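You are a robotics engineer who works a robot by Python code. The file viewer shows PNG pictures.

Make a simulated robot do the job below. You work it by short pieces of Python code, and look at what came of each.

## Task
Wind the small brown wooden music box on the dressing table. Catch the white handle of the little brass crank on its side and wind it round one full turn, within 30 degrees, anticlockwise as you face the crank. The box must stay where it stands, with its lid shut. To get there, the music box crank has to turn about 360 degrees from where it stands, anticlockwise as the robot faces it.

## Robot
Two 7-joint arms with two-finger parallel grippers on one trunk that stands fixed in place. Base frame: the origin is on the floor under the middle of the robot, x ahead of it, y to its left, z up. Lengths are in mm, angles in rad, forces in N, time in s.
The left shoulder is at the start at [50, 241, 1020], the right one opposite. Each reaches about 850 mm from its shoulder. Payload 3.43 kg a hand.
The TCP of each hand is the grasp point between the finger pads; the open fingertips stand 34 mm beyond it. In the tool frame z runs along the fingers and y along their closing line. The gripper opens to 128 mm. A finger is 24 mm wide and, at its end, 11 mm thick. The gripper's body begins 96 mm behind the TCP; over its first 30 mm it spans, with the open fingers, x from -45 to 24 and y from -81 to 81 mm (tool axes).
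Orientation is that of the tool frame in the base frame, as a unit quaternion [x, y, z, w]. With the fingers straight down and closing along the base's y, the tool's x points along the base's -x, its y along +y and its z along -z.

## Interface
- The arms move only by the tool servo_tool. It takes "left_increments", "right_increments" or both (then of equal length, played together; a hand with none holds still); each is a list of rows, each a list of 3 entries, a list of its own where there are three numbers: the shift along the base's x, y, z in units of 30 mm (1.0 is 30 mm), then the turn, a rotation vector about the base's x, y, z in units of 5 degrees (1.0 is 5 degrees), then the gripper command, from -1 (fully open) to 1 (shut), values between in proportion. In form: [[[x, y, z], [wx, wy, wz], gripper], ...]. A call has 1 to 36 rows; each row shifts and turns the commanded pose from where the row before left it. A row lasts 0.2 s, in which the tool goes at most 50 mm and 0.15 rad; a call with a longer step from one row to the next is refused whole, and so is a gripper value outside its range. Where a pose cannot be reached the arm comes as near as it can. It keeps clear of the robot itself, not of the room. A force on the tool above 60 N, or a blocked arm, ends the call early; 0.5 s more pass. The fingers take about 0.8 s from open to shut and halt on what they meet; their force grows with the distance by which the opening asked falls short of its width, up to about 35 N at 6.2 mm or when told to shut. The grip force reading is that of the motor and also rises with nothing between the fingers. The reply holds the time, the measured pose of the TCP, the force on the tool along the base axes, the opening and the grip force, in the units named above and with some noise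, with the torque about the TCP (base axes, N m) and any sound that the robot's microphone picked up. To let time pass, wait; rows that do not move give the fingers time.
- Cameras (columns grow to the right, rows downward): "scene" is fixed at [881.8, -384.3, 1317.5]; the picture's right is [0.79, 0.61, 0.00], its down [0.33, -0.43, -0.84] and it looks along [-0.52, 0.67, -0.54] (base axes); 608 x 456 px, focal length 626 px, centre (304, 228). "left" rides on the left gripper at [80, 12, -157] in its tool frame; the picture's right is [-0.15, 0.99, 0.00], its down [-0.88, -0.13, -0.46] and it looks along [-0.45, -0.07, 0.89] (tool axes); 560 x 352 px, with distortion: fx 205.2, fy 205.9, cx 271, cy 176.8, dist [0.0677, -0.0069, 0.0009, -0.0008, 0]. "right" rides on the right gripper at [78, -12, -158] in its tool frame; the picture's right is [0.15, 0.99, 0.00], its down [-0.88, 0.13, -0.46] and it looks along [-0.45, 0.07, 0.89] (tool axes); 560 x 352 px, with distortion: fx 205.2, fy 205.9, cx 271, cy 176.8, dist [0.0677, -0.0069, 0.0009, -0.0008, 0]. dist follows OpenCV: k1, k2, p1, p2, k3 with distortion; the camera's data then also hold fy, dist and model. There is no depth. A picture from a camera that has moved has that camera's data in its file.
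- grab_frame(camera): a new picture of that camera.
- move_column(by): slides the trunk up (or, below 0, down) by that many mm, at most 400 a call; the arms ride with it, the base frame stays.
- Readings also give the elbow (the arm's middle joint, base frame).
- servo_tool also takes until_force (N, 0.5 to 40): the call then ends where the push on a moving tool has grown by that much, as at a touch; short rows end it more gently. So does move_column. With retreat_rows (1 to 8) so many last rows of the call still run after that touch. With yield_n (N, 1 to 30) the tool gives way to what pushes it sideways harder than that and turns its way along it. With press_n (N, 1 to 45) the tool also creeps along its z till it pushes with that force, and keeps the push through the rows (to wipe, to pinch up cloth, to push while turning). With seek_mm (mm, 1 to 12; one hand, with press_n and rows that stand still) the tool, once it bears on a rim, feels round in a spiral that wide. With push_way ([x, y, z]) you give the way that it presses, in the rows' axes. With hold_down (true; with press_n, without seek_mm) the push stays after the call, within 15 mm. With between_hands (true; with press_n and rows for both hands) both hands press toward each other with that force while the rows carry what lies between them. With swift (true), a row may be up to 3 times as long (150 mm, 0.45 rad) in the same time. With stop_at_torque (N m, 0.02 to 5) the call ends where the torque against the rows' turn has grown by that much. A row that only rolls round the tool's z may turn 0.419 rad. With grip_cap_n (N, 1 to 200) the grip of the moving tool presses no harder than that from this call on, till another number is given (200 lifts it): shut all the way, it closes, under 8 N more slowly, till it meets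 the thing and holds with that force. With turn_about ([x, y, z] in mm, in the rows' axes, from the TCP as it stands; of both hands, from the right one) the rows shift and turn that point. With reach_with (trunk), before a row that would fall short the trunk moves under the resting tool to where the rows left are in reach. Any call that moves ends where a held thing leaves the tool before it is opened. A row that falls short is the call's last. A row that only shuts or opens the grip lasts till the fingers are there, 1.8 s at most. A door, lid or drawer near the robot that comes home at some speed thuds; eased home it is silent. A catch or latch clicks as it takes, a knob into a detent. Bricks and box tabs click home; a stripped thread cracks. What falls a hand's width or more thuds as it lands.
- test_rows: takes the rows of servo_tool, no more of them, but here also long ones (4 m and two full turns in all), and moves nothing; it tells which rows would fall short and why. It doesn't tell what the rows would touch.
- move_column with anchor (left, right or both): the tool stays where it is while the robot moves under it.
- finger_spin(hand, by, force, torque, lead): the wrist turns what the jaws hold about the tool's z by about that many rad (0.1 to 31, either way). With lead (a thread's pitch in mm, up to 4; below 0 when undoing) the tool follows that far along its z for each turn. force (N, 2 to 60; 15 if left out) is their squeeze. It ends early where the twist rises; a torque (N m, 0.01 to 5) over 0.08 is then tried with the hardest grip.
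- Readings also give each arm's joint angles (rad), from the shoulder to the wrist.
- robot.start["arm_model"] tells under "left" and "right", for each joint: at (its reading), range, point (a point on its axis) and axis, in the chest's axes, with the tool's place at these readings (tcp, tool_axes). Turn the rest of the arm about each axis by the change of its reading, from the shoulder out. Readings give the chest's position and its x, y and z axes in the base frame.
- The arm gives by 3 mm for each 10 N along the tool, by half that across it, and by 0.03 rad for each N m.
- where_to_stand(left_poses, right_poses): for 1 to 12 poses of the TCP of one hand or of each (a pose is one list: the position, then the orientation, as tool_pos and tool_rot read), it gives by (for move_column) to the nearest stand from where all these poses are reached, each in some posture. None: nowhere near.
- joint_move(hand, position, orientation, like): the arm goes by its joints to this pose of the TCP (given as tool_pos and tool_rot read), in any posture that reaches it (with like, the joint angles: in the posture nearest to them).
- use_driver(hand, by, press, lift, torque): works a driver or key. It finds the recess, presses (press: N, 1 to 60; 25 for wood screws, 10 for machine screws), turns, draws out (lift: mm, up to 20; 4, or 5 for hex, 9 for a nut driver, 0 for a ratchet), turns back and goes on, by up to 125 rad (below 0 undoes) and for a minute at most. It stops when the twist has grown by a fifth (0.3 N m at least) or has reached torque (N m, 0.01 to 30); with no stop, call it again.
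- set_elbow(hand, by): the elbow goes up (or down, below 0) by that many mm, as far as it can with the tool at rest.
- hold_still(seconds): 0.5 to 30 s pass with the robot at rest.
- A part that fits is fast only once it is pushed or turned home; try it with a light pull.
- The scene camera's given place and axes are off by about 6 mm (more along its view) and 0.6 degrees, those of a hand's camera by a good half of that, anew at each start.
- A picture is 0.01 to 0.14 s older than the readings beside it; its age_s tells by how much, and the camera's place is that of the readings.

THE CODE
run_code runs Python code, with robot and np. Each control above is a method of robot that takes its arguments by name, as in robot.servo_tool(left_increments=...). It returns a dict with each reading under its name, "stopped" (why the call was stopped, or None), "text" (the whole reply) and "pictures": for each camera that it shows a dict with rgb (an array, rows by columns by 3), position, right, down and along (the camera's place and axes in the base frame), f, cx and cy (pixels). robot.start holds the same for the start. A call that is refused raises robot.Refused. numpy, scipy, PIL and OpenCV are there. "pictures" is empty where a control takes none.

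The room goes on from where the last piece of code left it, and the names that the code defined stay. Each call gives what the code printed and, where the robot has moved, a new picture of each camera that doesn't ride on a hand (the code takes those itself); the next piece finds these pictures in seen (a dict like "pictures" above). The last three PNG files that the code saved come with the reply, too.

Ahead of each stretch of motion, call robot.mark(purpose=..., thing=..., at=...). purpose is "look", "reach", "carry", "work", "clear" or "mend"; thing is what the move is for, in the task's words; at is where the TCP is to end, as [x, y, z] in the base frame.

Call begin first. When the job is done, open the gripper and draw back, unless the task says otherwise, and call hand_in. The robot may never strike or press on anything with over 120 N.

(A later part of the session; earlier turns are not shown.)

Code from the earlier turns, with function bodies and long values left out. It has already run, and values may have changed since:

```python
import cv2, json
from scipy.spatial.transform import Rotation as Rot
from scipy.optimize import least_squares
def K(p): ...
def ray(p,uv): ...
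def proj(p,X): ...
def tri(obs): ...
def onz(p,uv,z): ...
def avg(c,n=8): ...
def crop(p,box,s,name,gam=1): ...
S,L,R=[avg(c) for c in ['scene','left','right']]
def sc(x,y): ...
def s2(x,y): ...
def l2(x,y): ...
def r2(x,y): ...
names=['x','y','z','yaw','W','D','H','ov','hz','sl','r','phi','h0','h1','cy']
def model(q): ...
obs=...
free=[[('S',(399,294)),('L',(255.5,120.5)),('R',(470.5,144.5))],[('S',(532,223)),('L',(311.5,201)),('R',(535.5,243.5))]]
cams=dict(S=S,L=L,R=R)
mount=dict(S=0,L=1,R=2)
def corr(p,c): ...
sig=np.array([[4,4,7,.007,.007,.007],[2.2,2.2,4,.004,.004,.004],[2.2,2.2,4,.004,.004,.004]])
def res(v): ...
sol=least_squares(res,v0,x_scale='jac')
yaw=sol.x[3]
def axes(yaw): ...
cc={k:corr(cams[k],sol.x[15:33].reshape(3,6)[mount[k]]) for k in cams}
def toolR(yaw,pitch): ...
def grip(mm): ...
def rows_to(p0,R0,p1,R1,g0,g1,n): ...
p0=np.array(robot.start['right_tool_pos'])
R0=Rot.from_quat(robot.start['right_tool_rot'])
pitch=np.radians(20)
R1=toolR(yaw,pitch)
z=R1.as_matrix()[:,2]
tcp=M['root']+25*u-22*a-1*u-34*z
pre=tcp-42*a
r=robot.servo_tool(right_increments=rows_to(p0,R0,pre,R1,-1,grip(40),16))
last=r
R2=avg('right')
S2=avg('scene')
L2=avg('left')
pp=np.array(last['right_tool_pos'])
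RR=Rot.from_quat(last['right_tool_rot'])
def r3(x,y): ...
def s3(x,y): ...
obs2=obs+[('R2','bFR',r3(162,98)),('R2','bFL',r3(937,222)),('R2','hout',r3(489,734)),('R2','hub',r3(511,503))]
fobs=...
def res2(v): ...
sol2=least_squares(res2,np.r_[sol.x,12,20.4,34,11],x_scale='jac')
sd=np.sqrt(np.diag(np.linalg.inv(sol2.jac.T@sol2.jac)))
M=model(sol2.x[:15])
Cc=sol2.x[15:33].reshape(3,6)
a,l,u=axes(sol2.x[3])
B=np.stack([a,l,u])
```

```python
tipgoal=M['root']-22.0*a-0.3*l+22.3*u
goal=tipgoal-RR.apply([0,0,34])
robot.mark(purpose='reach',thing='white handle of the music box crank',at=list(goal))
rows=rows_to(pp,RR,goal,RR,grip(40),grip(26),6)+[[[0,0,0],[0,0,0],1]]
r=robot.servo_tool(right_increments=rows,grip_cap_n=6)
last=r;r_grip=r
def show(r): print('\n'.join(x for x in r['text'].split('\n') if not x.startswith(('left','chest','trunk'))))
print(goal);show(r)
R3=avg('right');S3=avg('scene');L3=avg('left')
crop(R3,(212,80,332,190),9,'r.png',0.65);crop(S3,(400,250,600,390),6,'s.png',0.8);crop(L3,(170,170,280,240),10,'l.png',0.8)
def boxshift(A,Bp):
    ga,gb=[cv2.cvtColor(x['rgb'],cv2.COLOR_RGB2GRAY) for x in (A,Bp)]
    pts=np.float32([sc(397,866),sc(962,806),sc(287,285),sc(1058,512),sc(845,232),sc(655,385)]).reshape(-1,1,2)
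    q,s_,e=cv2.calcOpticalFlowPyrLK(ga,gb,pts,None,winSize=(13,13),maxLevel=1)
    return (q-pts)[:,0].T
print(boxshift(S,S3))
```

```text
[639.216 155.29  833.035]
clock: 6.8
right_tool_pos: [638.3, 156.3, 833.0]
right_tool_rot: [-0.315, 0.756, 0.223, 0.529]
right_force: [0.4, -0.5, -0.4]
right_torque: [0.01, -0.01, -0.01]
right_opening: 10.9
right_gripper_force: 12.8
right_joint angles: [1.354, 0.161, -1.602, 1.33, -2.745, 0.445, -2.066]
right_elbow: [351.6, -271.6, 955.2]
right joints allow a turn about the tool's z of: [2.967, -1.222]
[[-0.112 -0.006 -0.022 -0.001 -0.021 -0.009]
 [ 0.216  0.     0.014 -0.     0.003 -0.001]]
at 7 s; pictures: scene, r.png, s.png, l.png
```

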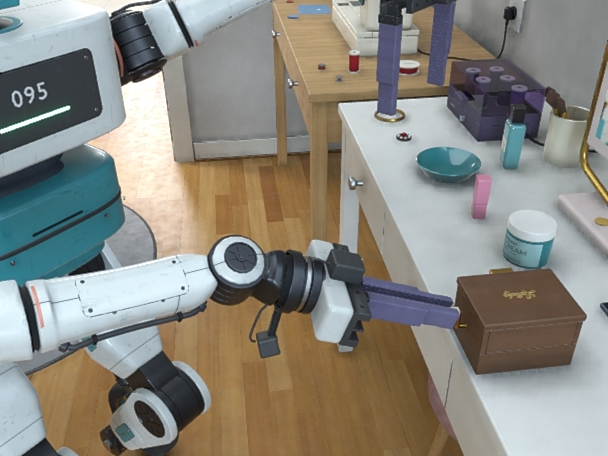

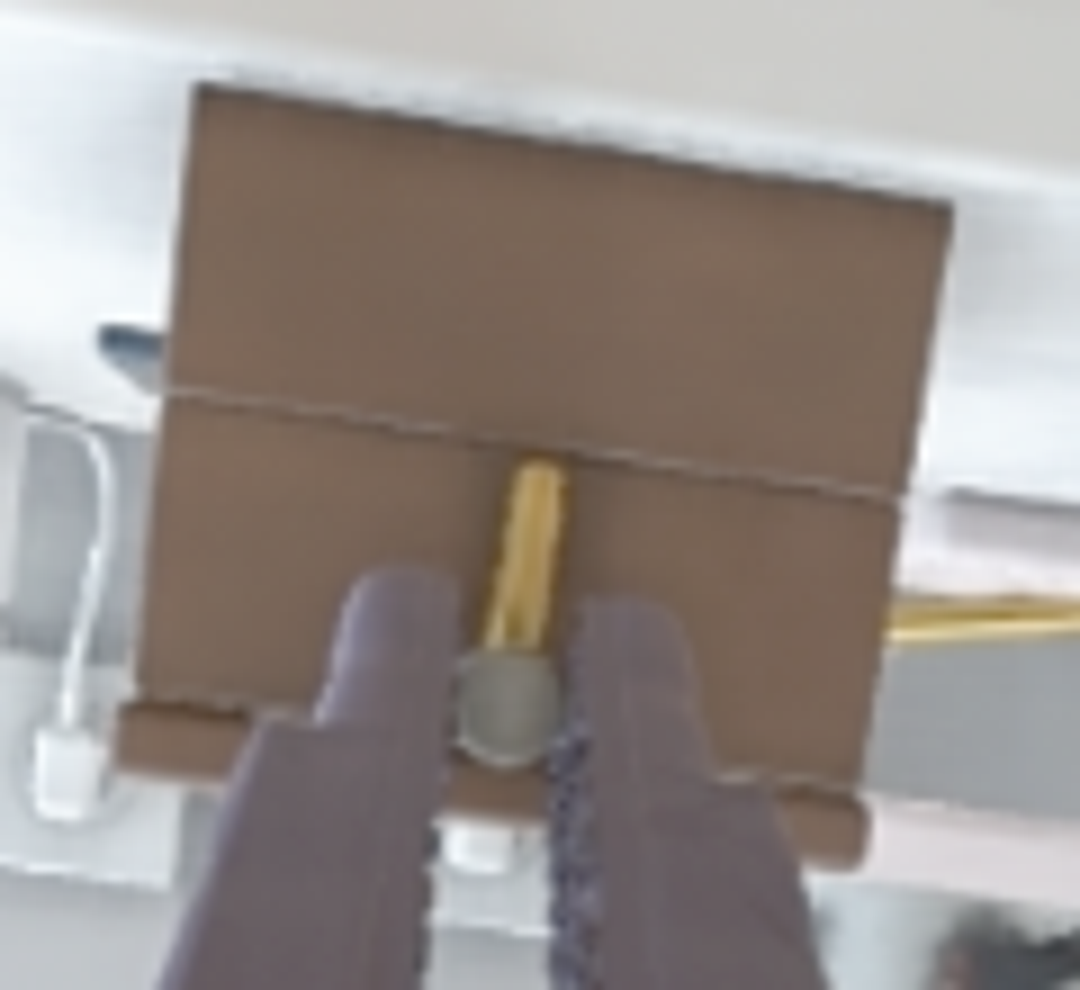

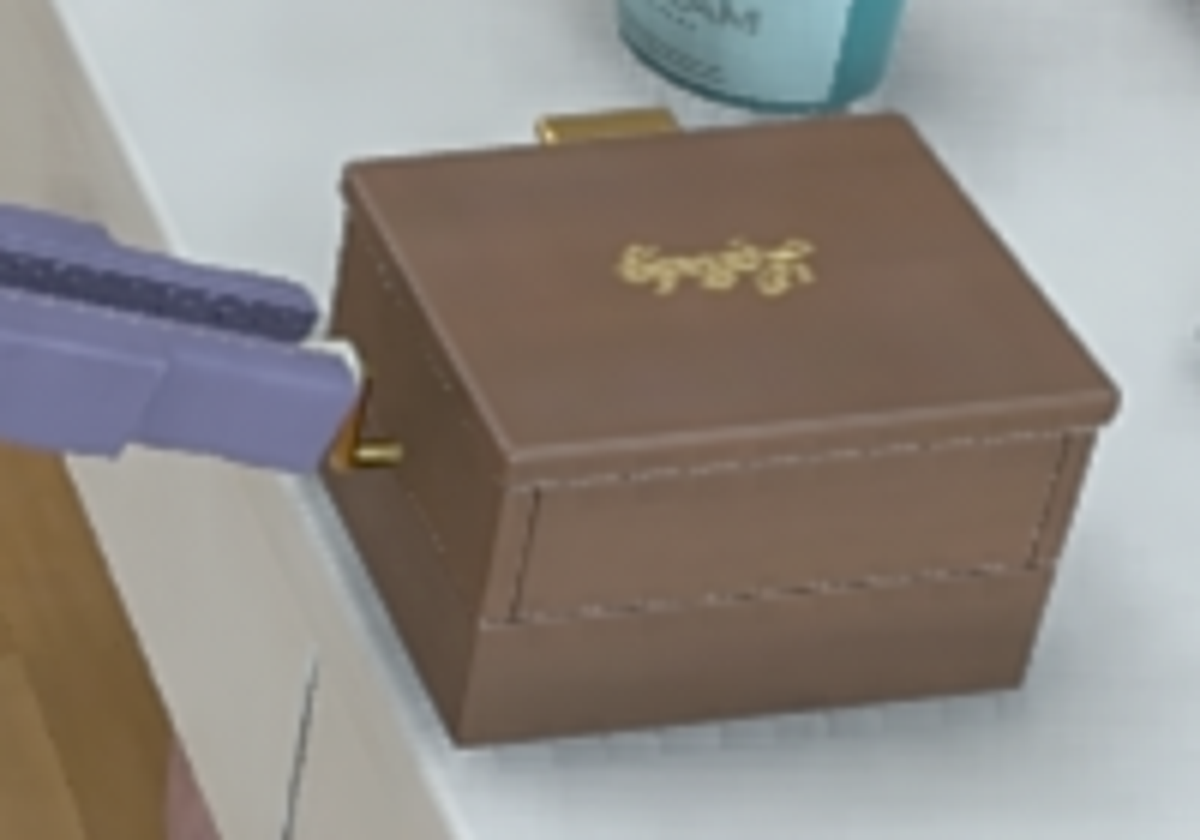

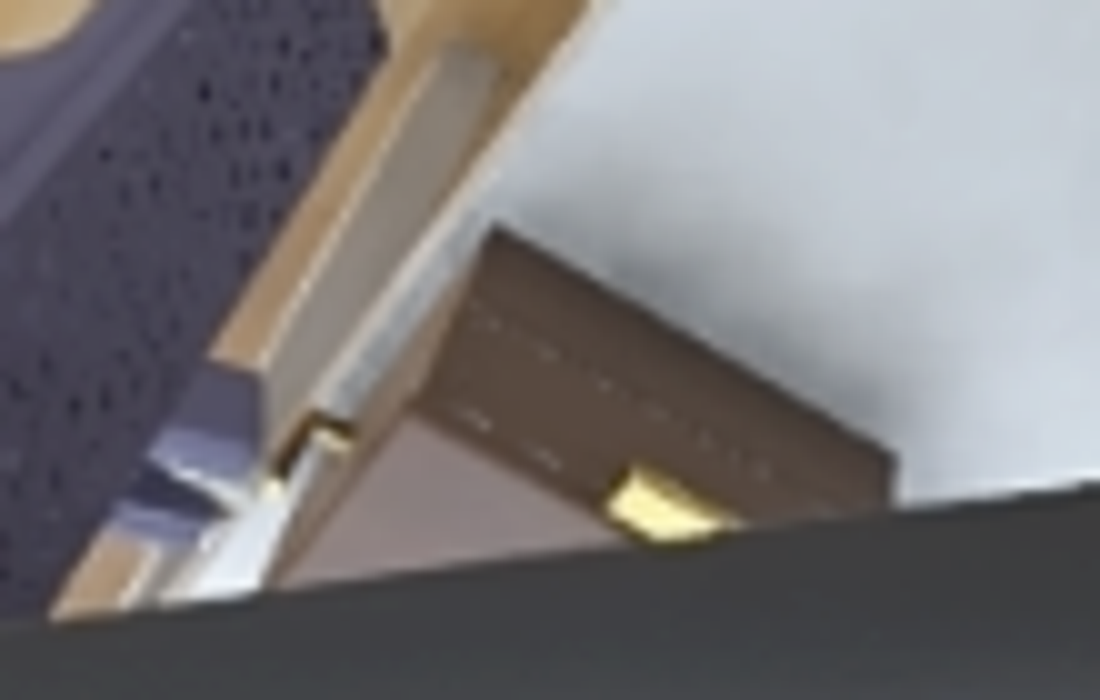

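```python
def onface(p,uv,off):
    o,v=ray(p,uv);t=((M['root']-o)@a+off)/(v@a);return B@(o+t*v-M['root'])
def r4(x,y): return (212+x/9,80+y/9)
c3=corr(R3,Cc[2])
print('corners',onface(c3,r4(196,83),0),onface(c3,r4(954,202),0))
hb=onface(c3,r4(541,482),-13);ho=onface(c3,r4(507,708),-38.2);d=ho-hb
print(hb,ho,np.hypot(d[1],d[2]),np.degrees(np.arctan2(d[1],d[2])))
rad=24.7;phi0=float(np.arctan2(d[1],d[2]))
assert abs(phi0)<0.08 and abs(np.hypot(d[1],d[2])-rad)<1
def circ(t): return rad*(np.sin(t)*l+np.cos(t)*u)
cen=np.array(r_grip['right_tool_pos'])-circ(phi0)
def arc(angs):
    pts=np.array([circ(phi0+np.radians(t)) for t in angs])
    return [[list(d/30),[0,0,0],1] for d in np.diff(pts,axis=0)]
robot.mark(purpose='work',thing='music box crank',at=list(cen+circ(phi0)))
r=robot.servo_tool(right_increments=arc([0,5,14,24,34,40]));last=r
def check(r):
    global R4,S4,L4
    show(r);print('rel',B@(np.array(r['right_tool_pos'])-cen),'F',B@r['right_force'])
    R4=avg('right',4);S4=avg('scene',4);L4=avg('left',4)
    crop(R4,(190,80,350,220),7,'r.png',0.65);crop(S4,(400,250,600,390),6,'s.png',0.8);crop(L4,(170,170,280,240),10,'l.png',0.8)
    print(boxshift(S,S4))
check(r)
```

```text
corners [ -0.    -45.326 -39.024] [ -0.     43.228 -39.204]
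[-13.     -0.945   0.124] [-38.2    -2.372  24.652] 24.56888652154387 -3.330788520499539
clock: 8.2
right_tool_pos: [628.4, 164.3, 832.5]
right_tool_rot: [-0.312, 0.755, 0.22, 0.534]
right_force: [2.0, -1.3, 3.2]
right_torque: [0.04, -0.21, -0.25]
right_opening: 11.7
right_gripper_force: 13.9
right_joint angles: [1.319, 0.143, -1.574, 1.351, -2.81, 0.494, -2.042]
right_elbow: [351.5, -263.9, 943.3]
right joints allow a turn about the tool's z of: [2.967, -1.222]
rel [-1.261 11.231 24.158] F [ 0.48  -2.337  3.2  ]
[[-2.137 -1.765 -0.597 -1.758  0.17  -1.283]
 [-2.459 -0.69  -2.157 -0.745 -0.57  -1.63 ]]
at 8 s; pictures: scene, r.png, s.png, l.png
```

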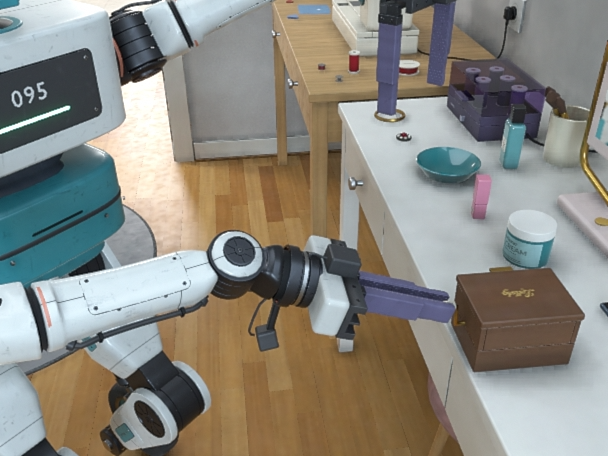

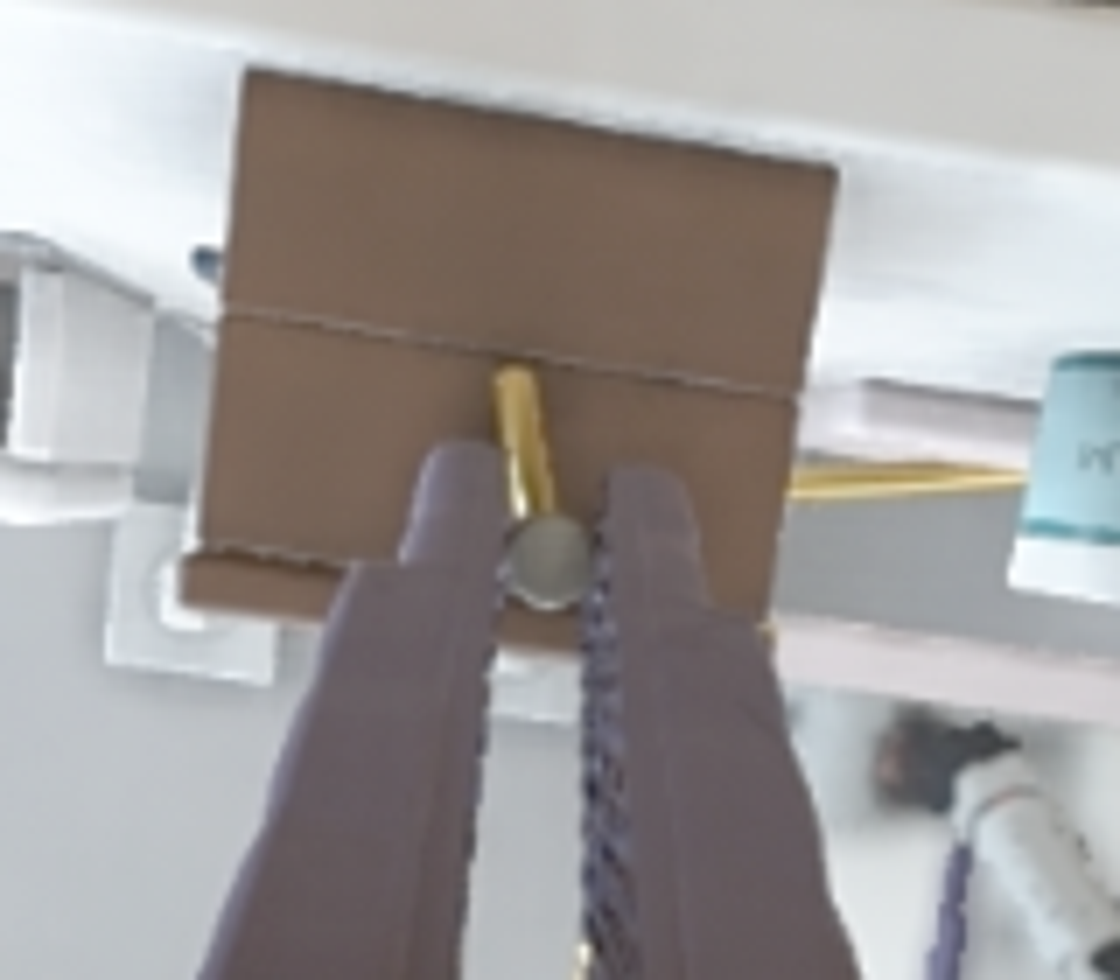

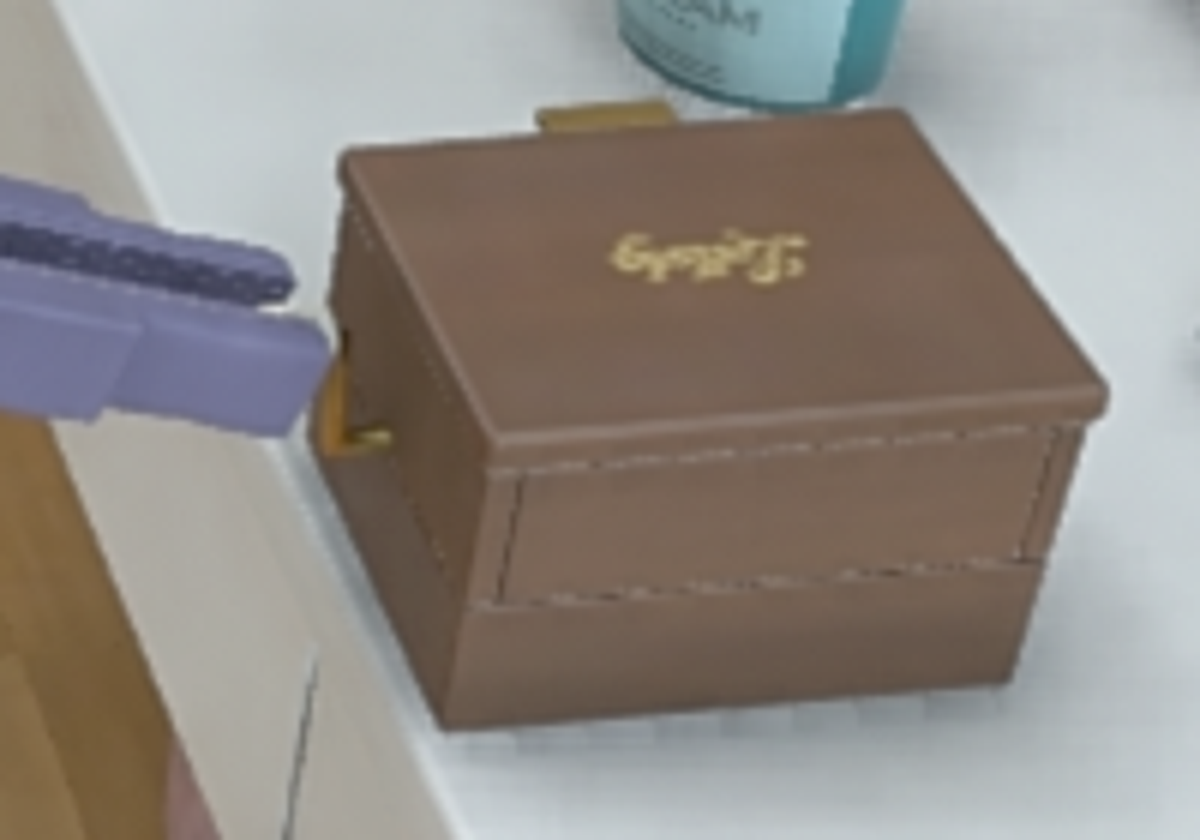

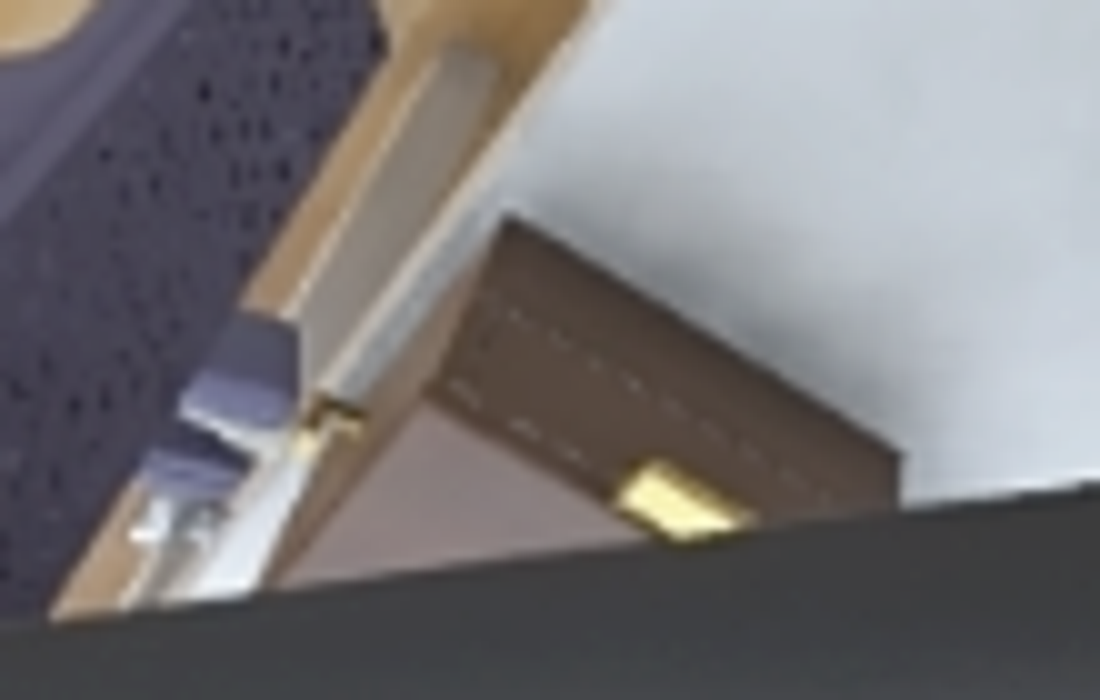

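```python
cS=corr(S,Cc[0])
keys=['bFR','bBR','tFL','tBR','tBL']
X0=np.array([M[k] for k in keys]+[(M['tFL']+M['tBR'])/2])
bc=(M['bFL']+M['bBR'])/2
def boxpose(Sn,use=range(6)):
    use=list(use);fl=boxshift(S,Sn).T
    def f(v): return (proj(cS,Rot.from_rotvec([0,0,v[2]]).apply(X0-bc)+bc+v[0]*a+v[1]*l)-proj(cS,X0)-fl)[use].ravel()
    s=least_squares(f,[0,0,0.]);return s.x,np.abs(s.fun).max()
bp,e=boxpose(S4);print(bp,np.degrees(bp[2]),e)
lidc=bc+bp[0]*a+bp[1]*l+u*sol2.x[6];print(lidc)
lp0=np.array(last['left_tool_pos']);LR0=Rot.from_quat(last['left_tool_rot'])
for lean in [20,25,30,35]:
    LR1=toolR(0,np.radians(90-lean))
    ltcp=lidc-LR1.apply([11.5,0,34])
    rows=rows_to(lp0,LR0,ltcp+25*u,LR1,-1,grip(36),12)+[[[0,0,-1],[0,0,0],grip(36)]]
    print(lean,ltcp,robot.test_rows(left_increments=rows)['text'])
for nm,uv in [('mirror base',(559,198)),('lipstick',(479,217)),('jar',(526,262)),('phone',(602,307))]:
    X=onz(cS,uv,762);print(nm,X,B@(X-bc))
```

```text
[-0.265  2.877 -0.024] -1.3514140196834967 0.19308814383384743
[716.81  238.261 839.044]
20 [715.987 238.261 874.927] every row is in reach
25 [712.863 238.261 874.718] every row is in reach
30 [709.769 238.261 874.239] every row is in reach
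35 [706.728 238.261 873.491] every row is in reach
mirror base [644.799 637.766 762.   ] [233.482 334.77    1.598]
lipstick [560.163 495.839 762.   ] [ 73.016 295.306   1.598]
jar [670.652 418.467 762.   ] [ 95.565 162.318   1.598]
phone [791.469 379.103 762.   ] [152.42   48.679   1.598]
at 8 s; pictures: scene
```

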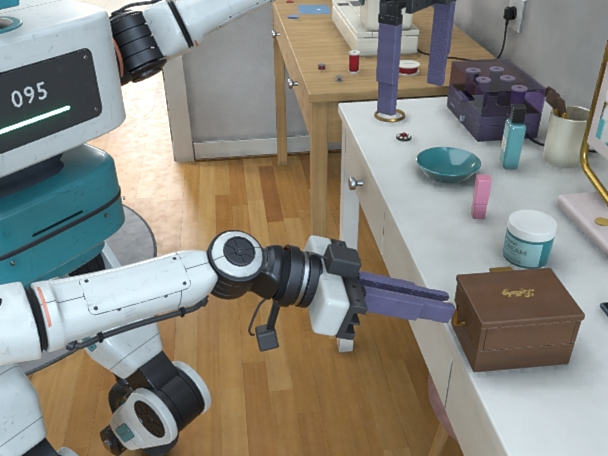

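```python
def rows_bez(p0,pc,p1,R0,R1,g0,g1,n):
    t=np.linspace(0,1,n+1);s=t*t*(3-2*t)
    pts=np.outer((1-s)**2,p0)+np.outer(2*s*(1-s),pc)+np.outer(s*s,p1)
    w=(R1*R0.inv()).as_rotvec()
    return [[list(dp/30),list(np.degrees(w)*d/5),float(g0+(g1-g0)*min(1,si*1.3))] for dp,d,si in zip(np.diff(pts,axis=0),np.diff(s),s[1:])]
LR1=toolR(0,np.radians(65));ltcp=lidc-LR1.apply([11.5,0,34])
robot.mark(purpose='reach',thing='music box lid, to steady the box',at=list(ltcp))
gl=grip(36)
r=robot.servo_tool(left_increments=rows_bez(lp0,ltcp+np.array([-45,25,100]),ltcp+6*u,LR0,LR1,-1,gl,13))
print(r['text'])
if r['stopped'] is None and np.linalg.norm(np.array(r['left_tool_pos'])-ltcp)<10:
    robot.mark(purpose='work',thing='music box, held down by its lid',at=list(ltcp))
    r=robot.servo_tool(left_increments=[[[0,0,0],[0,0,0],gl]]*5,press_n=18,push_way=[0,0,-1],hold_down=True)
    print(r['text'])
last=r
check(r);crop(L4,(0,0,560,352),2,'l.png',0.8)
```

```text
clock: 11.0
left_tool_pos: [712.5, 237.1, 881.4]
left_tool_rot: [0.0, 0.977, 0.0, 0.215]
left_force: [0.3, 0.2, 1.5]
left_torque: [-0.03, -0.01, 0.0]
left_opening: 36.3
left_gripper_force: 0.1
left_joint angles: [1.796, 0.421, -1.787, 0.888, 1.611, -1.216, 0.482]
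left_elbow: [335.9, 352.0, 1084.8]
right_tool_pos: [626.6, 165.8, 829.2]
right_tool_rot: [-0.312, 0.755, 0.22, 0.532]
right_force: [0.7, -2.5, 2.6]
right_torque: [0.07, -0.16, -0.15]
right_opening: 11.7
right_gripper_force: 12.6
right_joint angles: [1.318, 0.141, -1.576, 1.351, -2.81, 0.492, -2.044]
right_elbow: [351.5, -263.9, 943.3]
left joints allow a turn about the tool's z of: [3.491, -2.443]
trunk travel left (down, up): [-192.0, 209.0]
chest position: [-0.3, -1.3, 1020.7]
chest axes: [[1.0, 0.0, 0.0002], [0.0, 1.0, 0.0003], [-0.0002, -0.0003, 1.0]]
clock: 12.2
left_tool_pos: [711.7, 236.4, 875.5]
left_tool_rot: [0.001, 0.975, 0.0, 0.221]
left_force: [-2.3, 2.1, 17.8]
left_mean force: [-1.16, 0.99, 9.55]
left_still pressing with: 18
left_torque: [0.07, 0.02, -0.03]
left_opening: 35.9
left_gripper_force: 0.1
left_joint angles: [1.782, 0.431, -1.785, 0.913, 1.59, -1.194, 0.499]
left_elbow: [335.4, 353.7, 1077.5]
right_tool_pos: [626.5, 165.8, 829.1]
right_tool_rot: [-0.312, 0.755, 0.219, 0.534]
right_force: [2.6, -0.5, 1.8]
right_mean force: [2.34, -0.89, 1.91]
right_torque: [0.01, -0.15, -0.2]
right_opening: 11.7
right_gripper_force: 13.6
right_joint angles: [1.318, 0.138, -1.578, 1.344, -2.806, 0.489, -2.044]
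right_elbow: [351.4, -262.5, 943.3]
left joints allow a turn about the tool's z of: [3.491, -2.443]
trunk travel left (down, up): [-192.0, 209.0]
chest position: [-0.4, -0.7, 1021.4]
chest axes: [[1.0, 0.0, 0.0021], [0.0, 1.0, 0.0006], [-0.0021, -0.0006, 1.0]]
clock: 12.2
right_tool_pos: [626.5, 165.8, 829.1]
right_tool_rot: [-0.312, 0.755, 0.219, 0.534]
right_force: [2.6, -0.5, 1.8]
right_mean force: [2.34, -0.89, 1.91]
right_torque: [0.01, -0.15, -0.2]
right_opening: 11.7
right_gripper_force: 13.6
right_joint angles: [1.318, 0.138, -1.578, 1.344, -2.806, 0.489, -2.044]
right_elbow: [351.4, -262.5, 943.3]
rel [-1.528 13.637 20.758] F [ 1.471 -2.202  1.8  ]
[[-2.21  -1.737 -0.817 -1.732  0.204 -5.626]
 [-2.461 -0.832 -2.298 -0.772 -0.654 -2.427]]
at 12 s; pictures: scene, r.png, s.png, l.png
```

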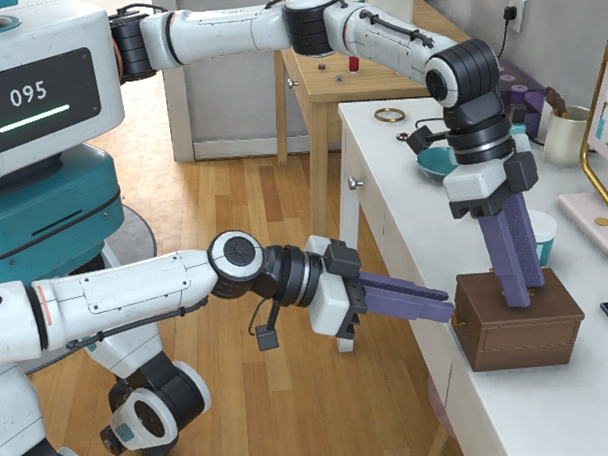

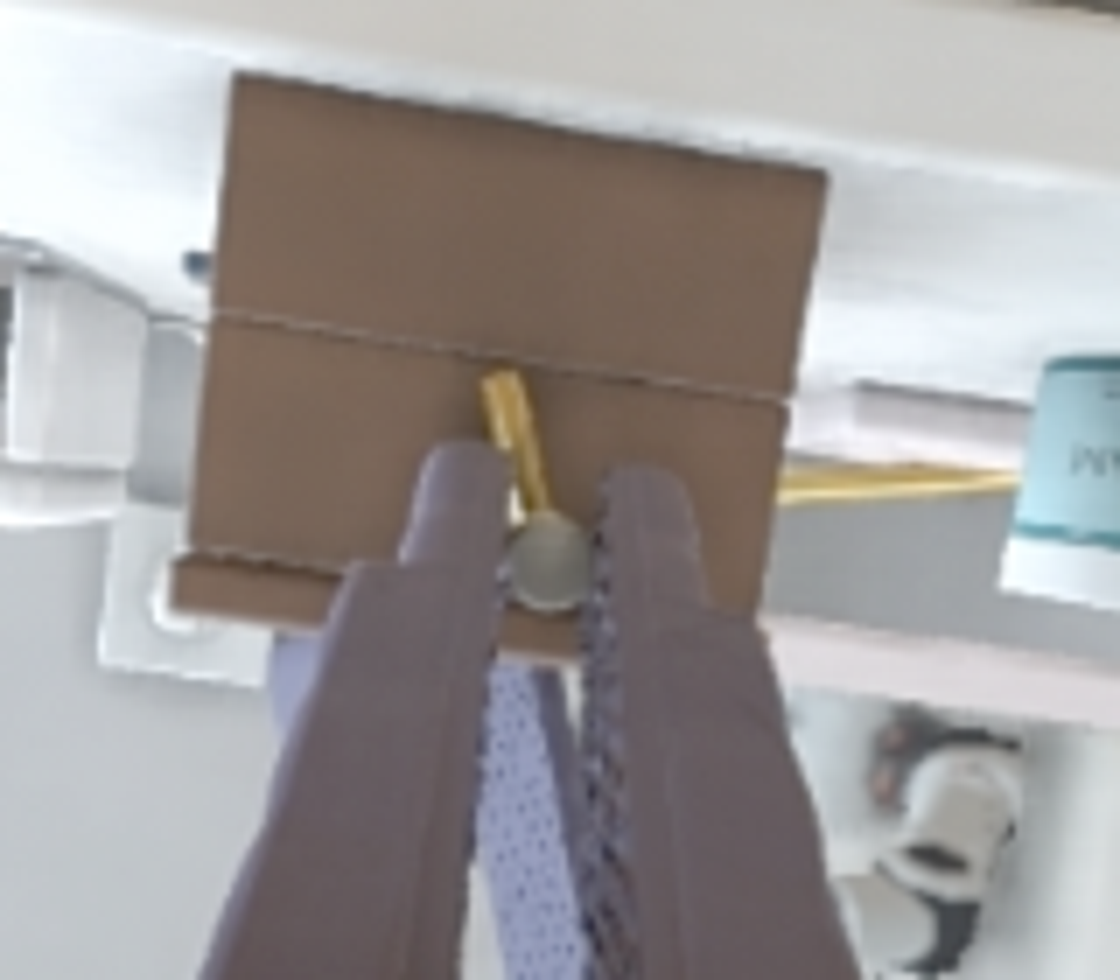

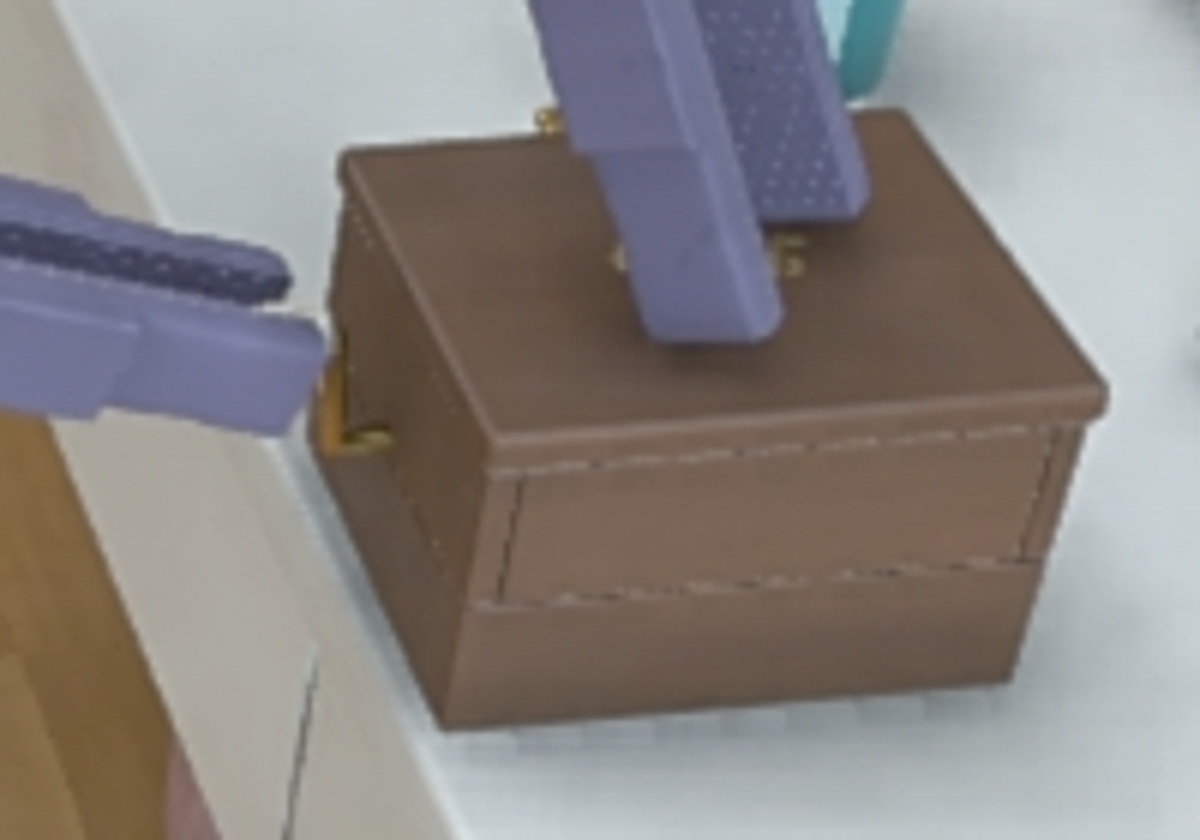

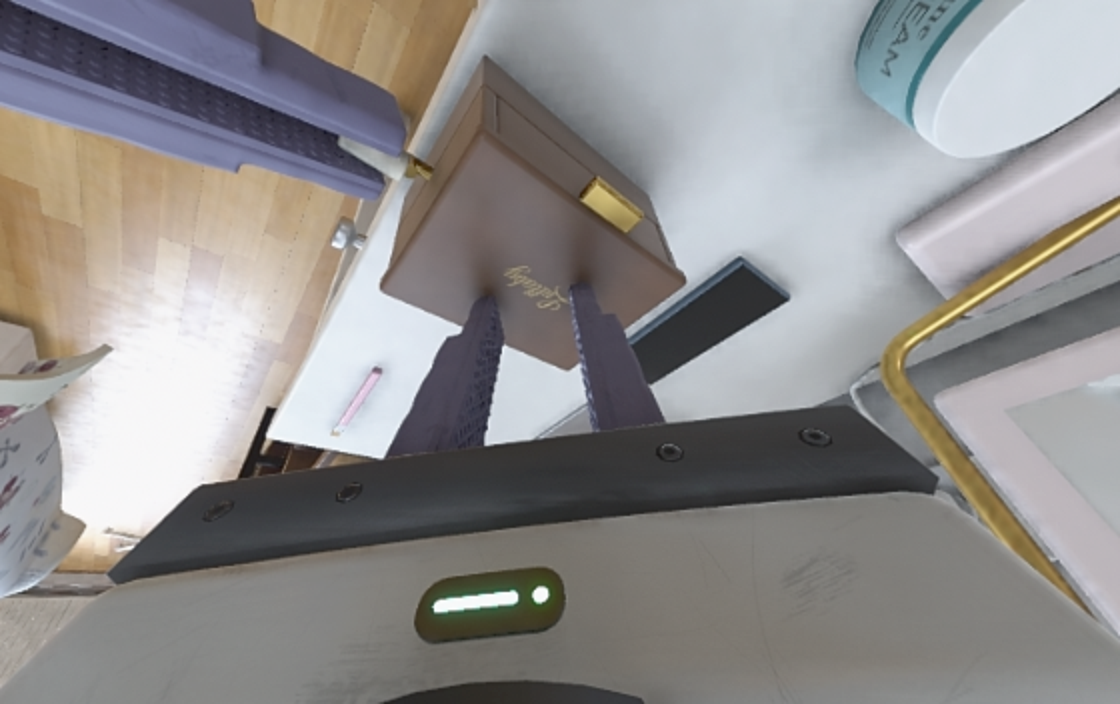

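```python
bp,e=boxpose(S4,range(5));print(bp,e)
a2,l2_,_=axes(sol2.x[3]+bp[2]);B2=np.stack([a2,l2_,u])
root2=Rot.from_rotvec([0,0,bp[2]]).apply(M['root']-bc)+bc+bp[0]*a+bp[1]*l
def onface2(p,uv,off):
    o,v=ray(p,uv);t=((root2-o)@a2+off)/(v@a2);return B2@(o+t*v-root2)
def r5(x,y): return (190+x/7,80+y/7)
c4=corr(R4,Cc[2]);hb=onface2(c4,r5(503,388),-13);ho=onface2(c4,r5(549,561),-38.2);d=ho-hb
print(hb,ho,np.hypot(d[1],d[2]),np.degrees(np.arctan2(d[1],d[2])))
def sm(x): x=np.clip(x,0,1);return x*x*(3-2*x)
def path(deg):
    t=np.radians(deg)
    roll=-4.5*(sm((deg-90)/85)-sm((deg-270)/85))   # the handle rolls a little on one pad
    return rad*(np.sin(t)*l2_+np.cos(t)*u)+roll*u
def arc2(angs):
    return [[list(d/30),[0,0,0],1] for d in np.diff([path(t) for t in angs],axis=0)]
th0=28.
cen2=cen+circ(phi0+np.radians(40))-path(th0)
robot.mark(purpose='work',thing='music box crank',at=list(cen2+path(360)))
angs=[th0,32,40,50,60,70,80,90,98,103]
r=robot.servo_tool(right_increments=arc2(angs),grip_cap_n=3);last=r
def check2(r,deg):
    global R4,S4,L4
    show(r);print('stopped',r['stopped'],'left',r['left_force'],r['left_tool_pos'],r.get('left_still pressing with'))
    print('rel',B2@(np.array(r['right_tool_pos'])-cen2),'cmd',B2@path(deg),'F',B2@r['right_force'],'T',B2@r['right_torque'])
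    R4=avg('right',1);S4=avg('scene',1);L4=avg('left',1)
    crop(R4,(180,80,360,240),6,'r.png',0.65);crop(S4,(400,250,600,390),6,'s.png',0.8);crop(L4,(120,10,360,200),4,'l.png',0.8)
    print(boxpose(S4,range(5)))
check2(r,103)
```

```text
[-0.268  2.943 -0.023] 0.272843586569536
[-13.     -1.019   0.005] [-38.2     7.534  22.388] 23.9614779118281 20.913122433895897
clock: 14.3
right_tool_pos: [615.9, 177.0, 805.0]
right_tool_rot: [-0.313, 0.754, 0.222, 0.534]
right_force: [0.0, -0.6, 3.3]
right_torque: [0.07, -0.15, -0.2]
right_opening: 11.8
right_gripper_force: 13.8
right_joint angles: [1.18, 0.105, -1.478, 1.323, -2.88, 0.504, -2.135]
right_elbow: [335.6, -252.9, 904.8]
right joints allow a turn about the tool's z of: [2.443, -0.873]
stopped None left [-0.3, 2.1, 17.9] [711.6, 236.3, 875.5] 18
rel [-1.338 25.866 -1.345] cmd [ 0.    24.067 -5.84 ] F [-0.417 -0.431  3.3  ] T [-0.054 -0.156 -0.2  ]
(array([-0.224,  2.95 , -0.023]), np.float64(0.30480773381208337))
at 14 s; pictures: scene, r.png, s.png, l.png
```

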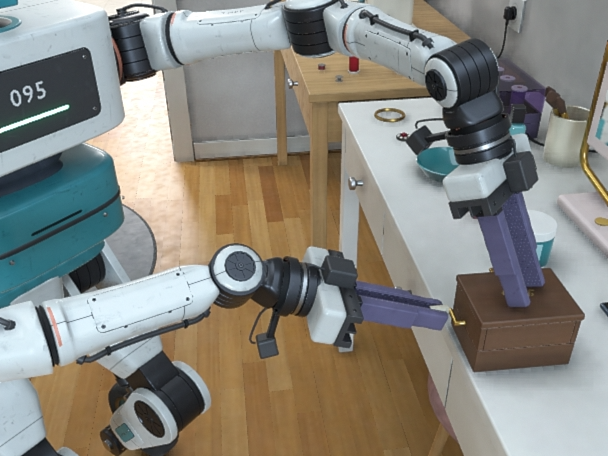

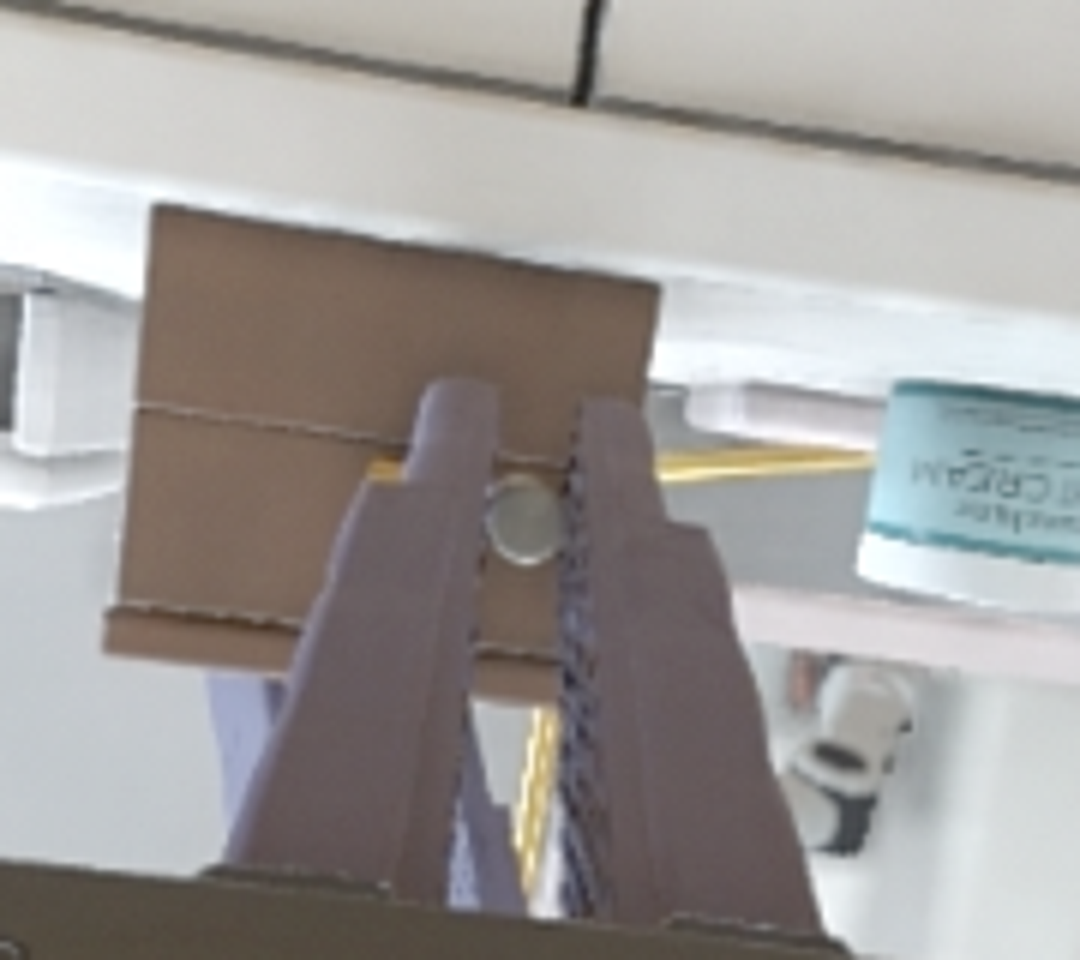

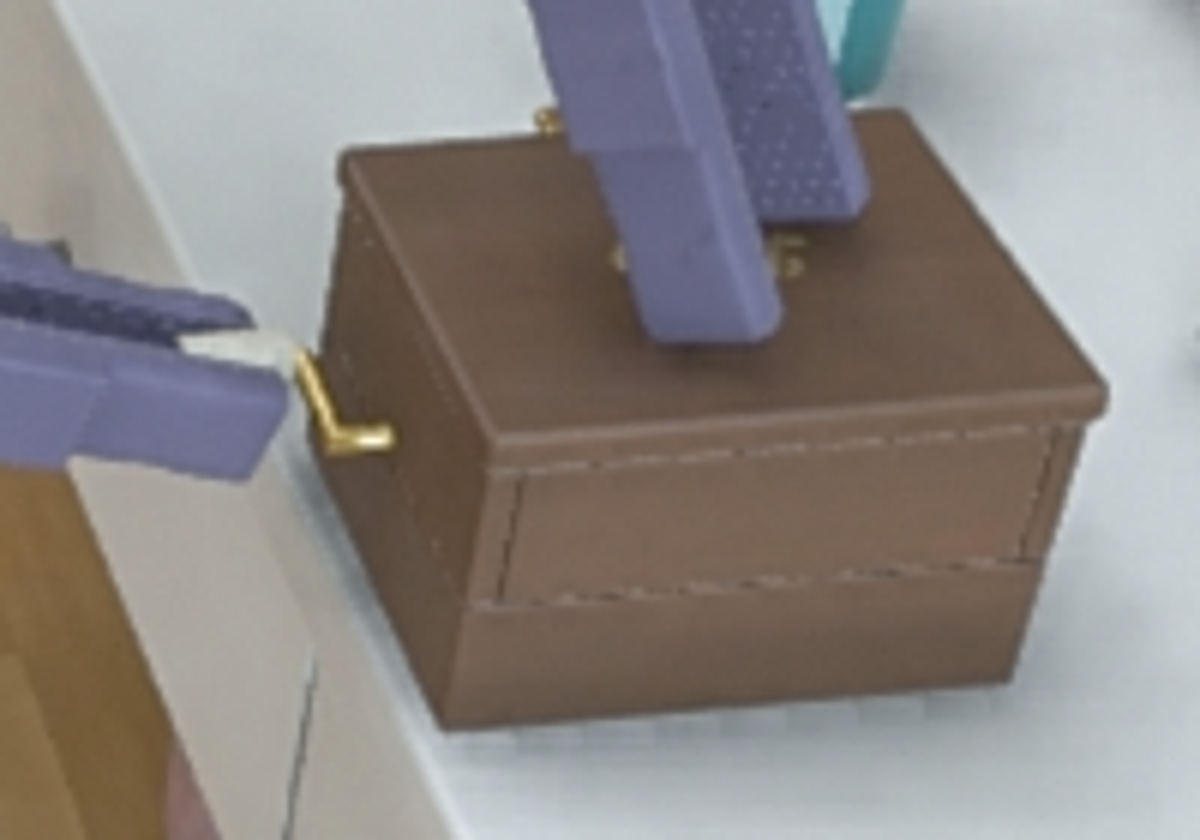

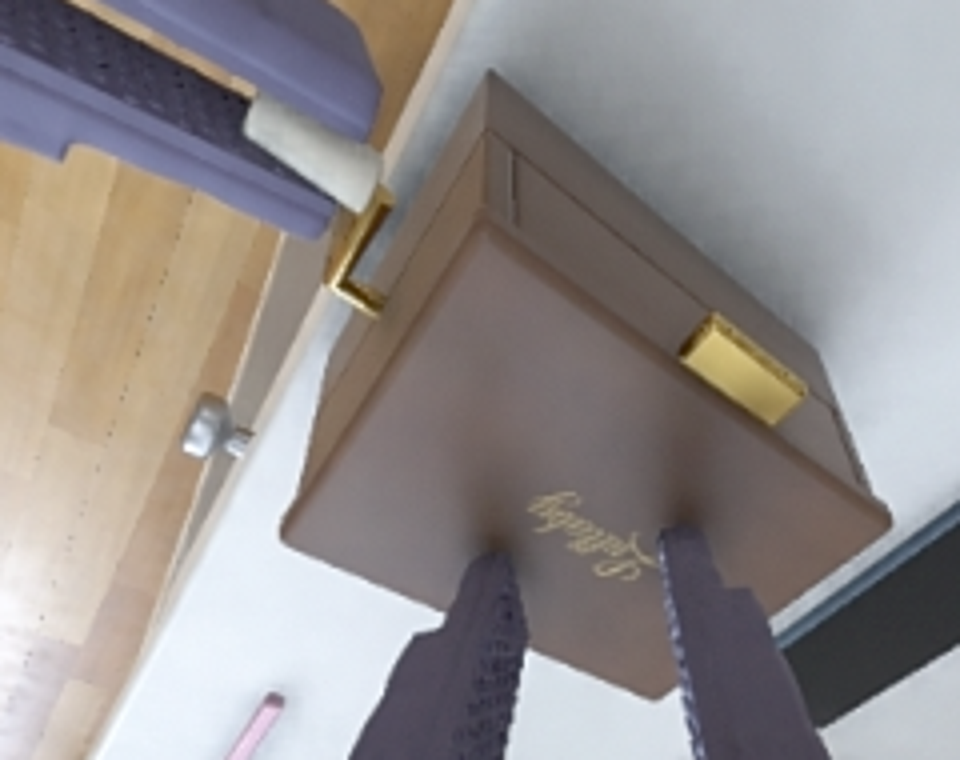

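```python
def camR(p): return np.stack([p['right'],p['down'],p['along']],1)
Rs=Rot.from_quat(robot.start['right_tool_rot'])
camoff=Rs.inv().apply(R['position']-np.array(robot.start['right_tool_pos']));camrot=Rs.inv()*Rot.from_matrix(camR(R))
def toolpose(p):
    Rt=Rot.from_matrix(camR(p))*camrot.inv();return p['position']-Rt.apply(camoff),Rt
print(camoff,toolpose(R2)[0],toolpose(R3)[0])
def r6(x,y): return (180+x/6,80+y/6)
def state(p,uv):
    tp,Rt=toolpose(p);c=corr(p,Cc[2]);ho=onface2(c,uv,-38.2)
    X=root2+B2.T@ho
    print('tcp',tp,'rel',B2@(tp-cen2),'rot',np.degrees(B2@(Rt*R1.inv()).as_rotvec()))
    print('handle',ho,'r',np.hypot(ho[1]+1,ho[2]),'ang',np.degrees(np.arctan2(ho[1]+1,ho[2]))%360,'in tool',Rt.inv().apply(X-tp))
R4=avg('right');state(R4,r6(526,519))
c=corr(R4,Cc[2]);print(onface2(c,r6(153,204),0),onface2(c,r6(661,283),0))
tp,Rt=toolpose(R3);X=M['root']+B.T@onface(c3,r4(507,708),-38.2);print('at grip',Rt.inv().apply(X-tp))
L4=avg('left');crop(L4,(160,15,240,100),12,'l.png',0.8)
```

```text
[  76.3     -9.983 -158.52 ] [607.07  126.68  833.106] [638.985 154.813 832.866]
tcp [617.246 176.733 803.485] rel [-0.555 24.738 -2.86 ] rot [ 0.112 -0.517 -0.211]
handle [-38.2    23.519   2.473] r 24.643317650850868 ang 84.23977070739353 in tool [-3.686 -1.62  15.944]
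[ -0.    -44.709 -39.103] [  0.     44.006 -39.276]
at grip [ 2.956 -1.993 18.376]
at 14 s; pictures: l.png
```

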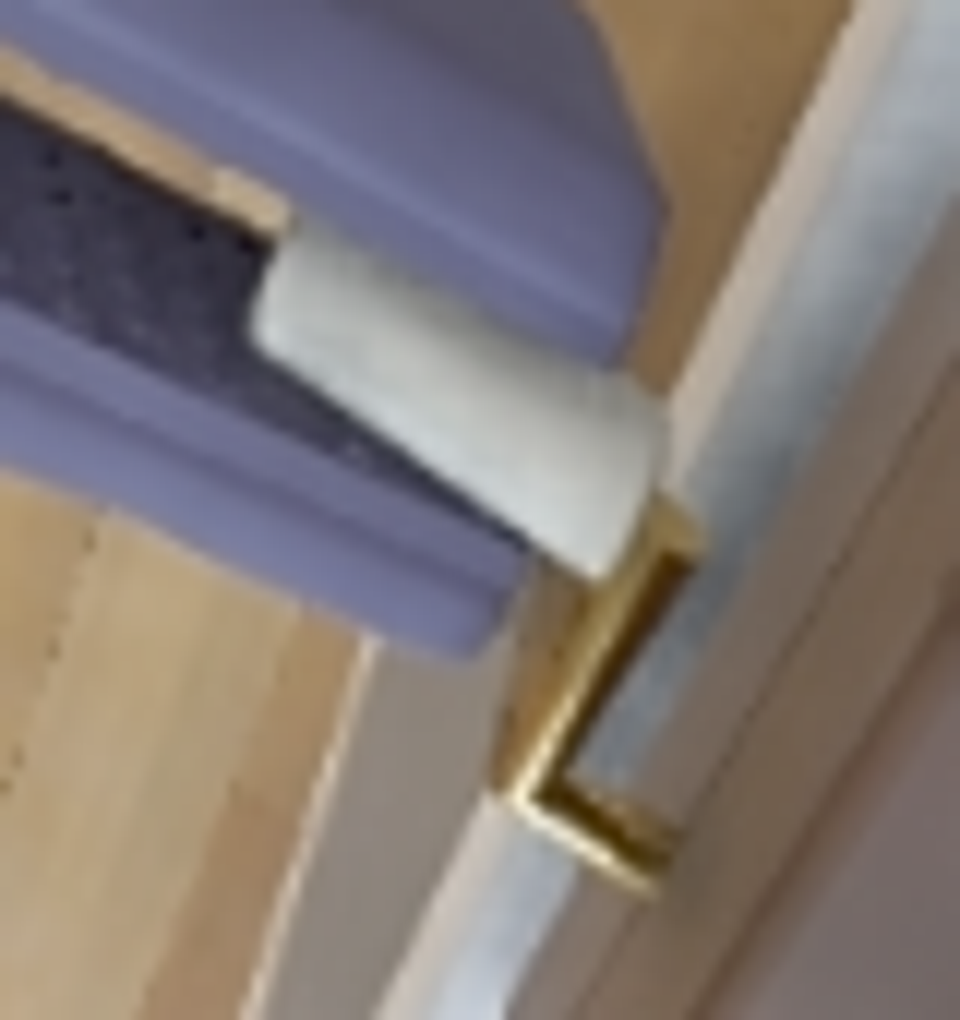

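```python
cmd=B2@path(103)
def go(pts,**kw):
    global cmd,last
    pts=np.vstack([cmd,pts]);rows=[[list(B2.T@d/30),[0,0,0],1] for d in np.diff(pts,axis=0)]
    r=robot.servo_tool(right_increments=rows,**kw);last=r;cmd=pts[-1];return r
def findhandle(p):
    g=cv2.resize(p['rgb'][130:200,250:290].astype(np.float32),None,fx=6,fy=6,interpolation=cv2.INTER_CUBIC)
    ch=g[...,1]-0.55*g[...,0]-0.45*g[...,2]
    yy,xx=np.mgrid[-48:49,-48:49];rr=np.hypot(xx,yy)
    k=(rr<38)/np.sum(rr<38)
    f=cv2.filter2D(ch,-1,k.astype(np.float32));f[:,:85]=-99;f[:,135:]=-99
    y,x=np.unravel_index(f.argmax(),f.shape);return (250+(x+.5)/6,130+(y+.5)/6)
print(findhandle(R4),r6(526,519))
def check3(r):
    global R4,S4,L4
    show(r);print('stopped',r['stopped'],'left',r['left_force'],r['left_tool_pos'],r.get('left_still pressing with'))
    print('rel',B2@(np.array(r['right_tool_pos'])-cen2),'cmd',cmd,'F',B2@r['right_force'],'T',B2@r['right_torque'])
    R4=avg('right',6);S4=avg('scene',2);L4=avg('left',2)
    crop(R4,(180,80,360,240),6,'r.png',0.65);crop(S4,(400,250,600,390),5,'s.png',0.8);crop(L4,(120,10,300,140),5,'l.png',0.8)
    print(boxpose(S4,range(5)));uv=findhandle(R4);print(uv,(np.array(uv)-[180,80])*6);state(R4,uv)
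r=go([(0.2,26.3,-6.6),(0.5,27.6,-8.6),(0.8,27.8,-11.2),(1,27.2,-13.7),(1.2,26.3,-15.9)])
check3(r)
```

```text
(np.float64(267.75), np.float64(167.41666666666666)) (267.6666666666667, 166.5)
clock: 15.6
right_tool_pos: [616.9, 176.3, 794.3]
right_tool_rot: [-0.312, 0.756, 0.217, 0.534]
right_force: [0.6, -2.7, 3.0]
right_torque: [0.08, -0.17, -0.3]
right_opening: 11.8
right_gripper_force: 13.8
right_joint angles: [1.105, 0.091, -1.396, 1.309, -2.882, 0.517, -2.243]
right_elbow: [327.8, -247.5, 885.9]
right joints allow a turn about the tool's z of: [2.269, -0.698]
stopped None left [-1.5, 1.8, 17.0] [711.7, 236.4, 875.5] 18
rel [ -1.105  24.668 -12.045] cmd [  1.2  26.3 -15.9] F [-1.445 -2.358  3.   ] T [-0.061 -0.178 -0.3  ]
(array([-0.228,  2.945, -0.023]), np.float64(0.29706126969756497))
(np.float64(267.4166666666667), np.float64(169.58333333333334)) [524.5 537.5]
tcp [617.065 175.589 792.765] rel [ -1.481  24.042 -13.58 ] rot [-0.198 -0.502 -0.467]
handle [-38.2    22.966  -5.341] r 24.55427628743885 ang 102.56432750854654 in tool [-6.735 -1.418 15.856]
at 16 s; pictures: scene, r.png, s.png, l.png
```

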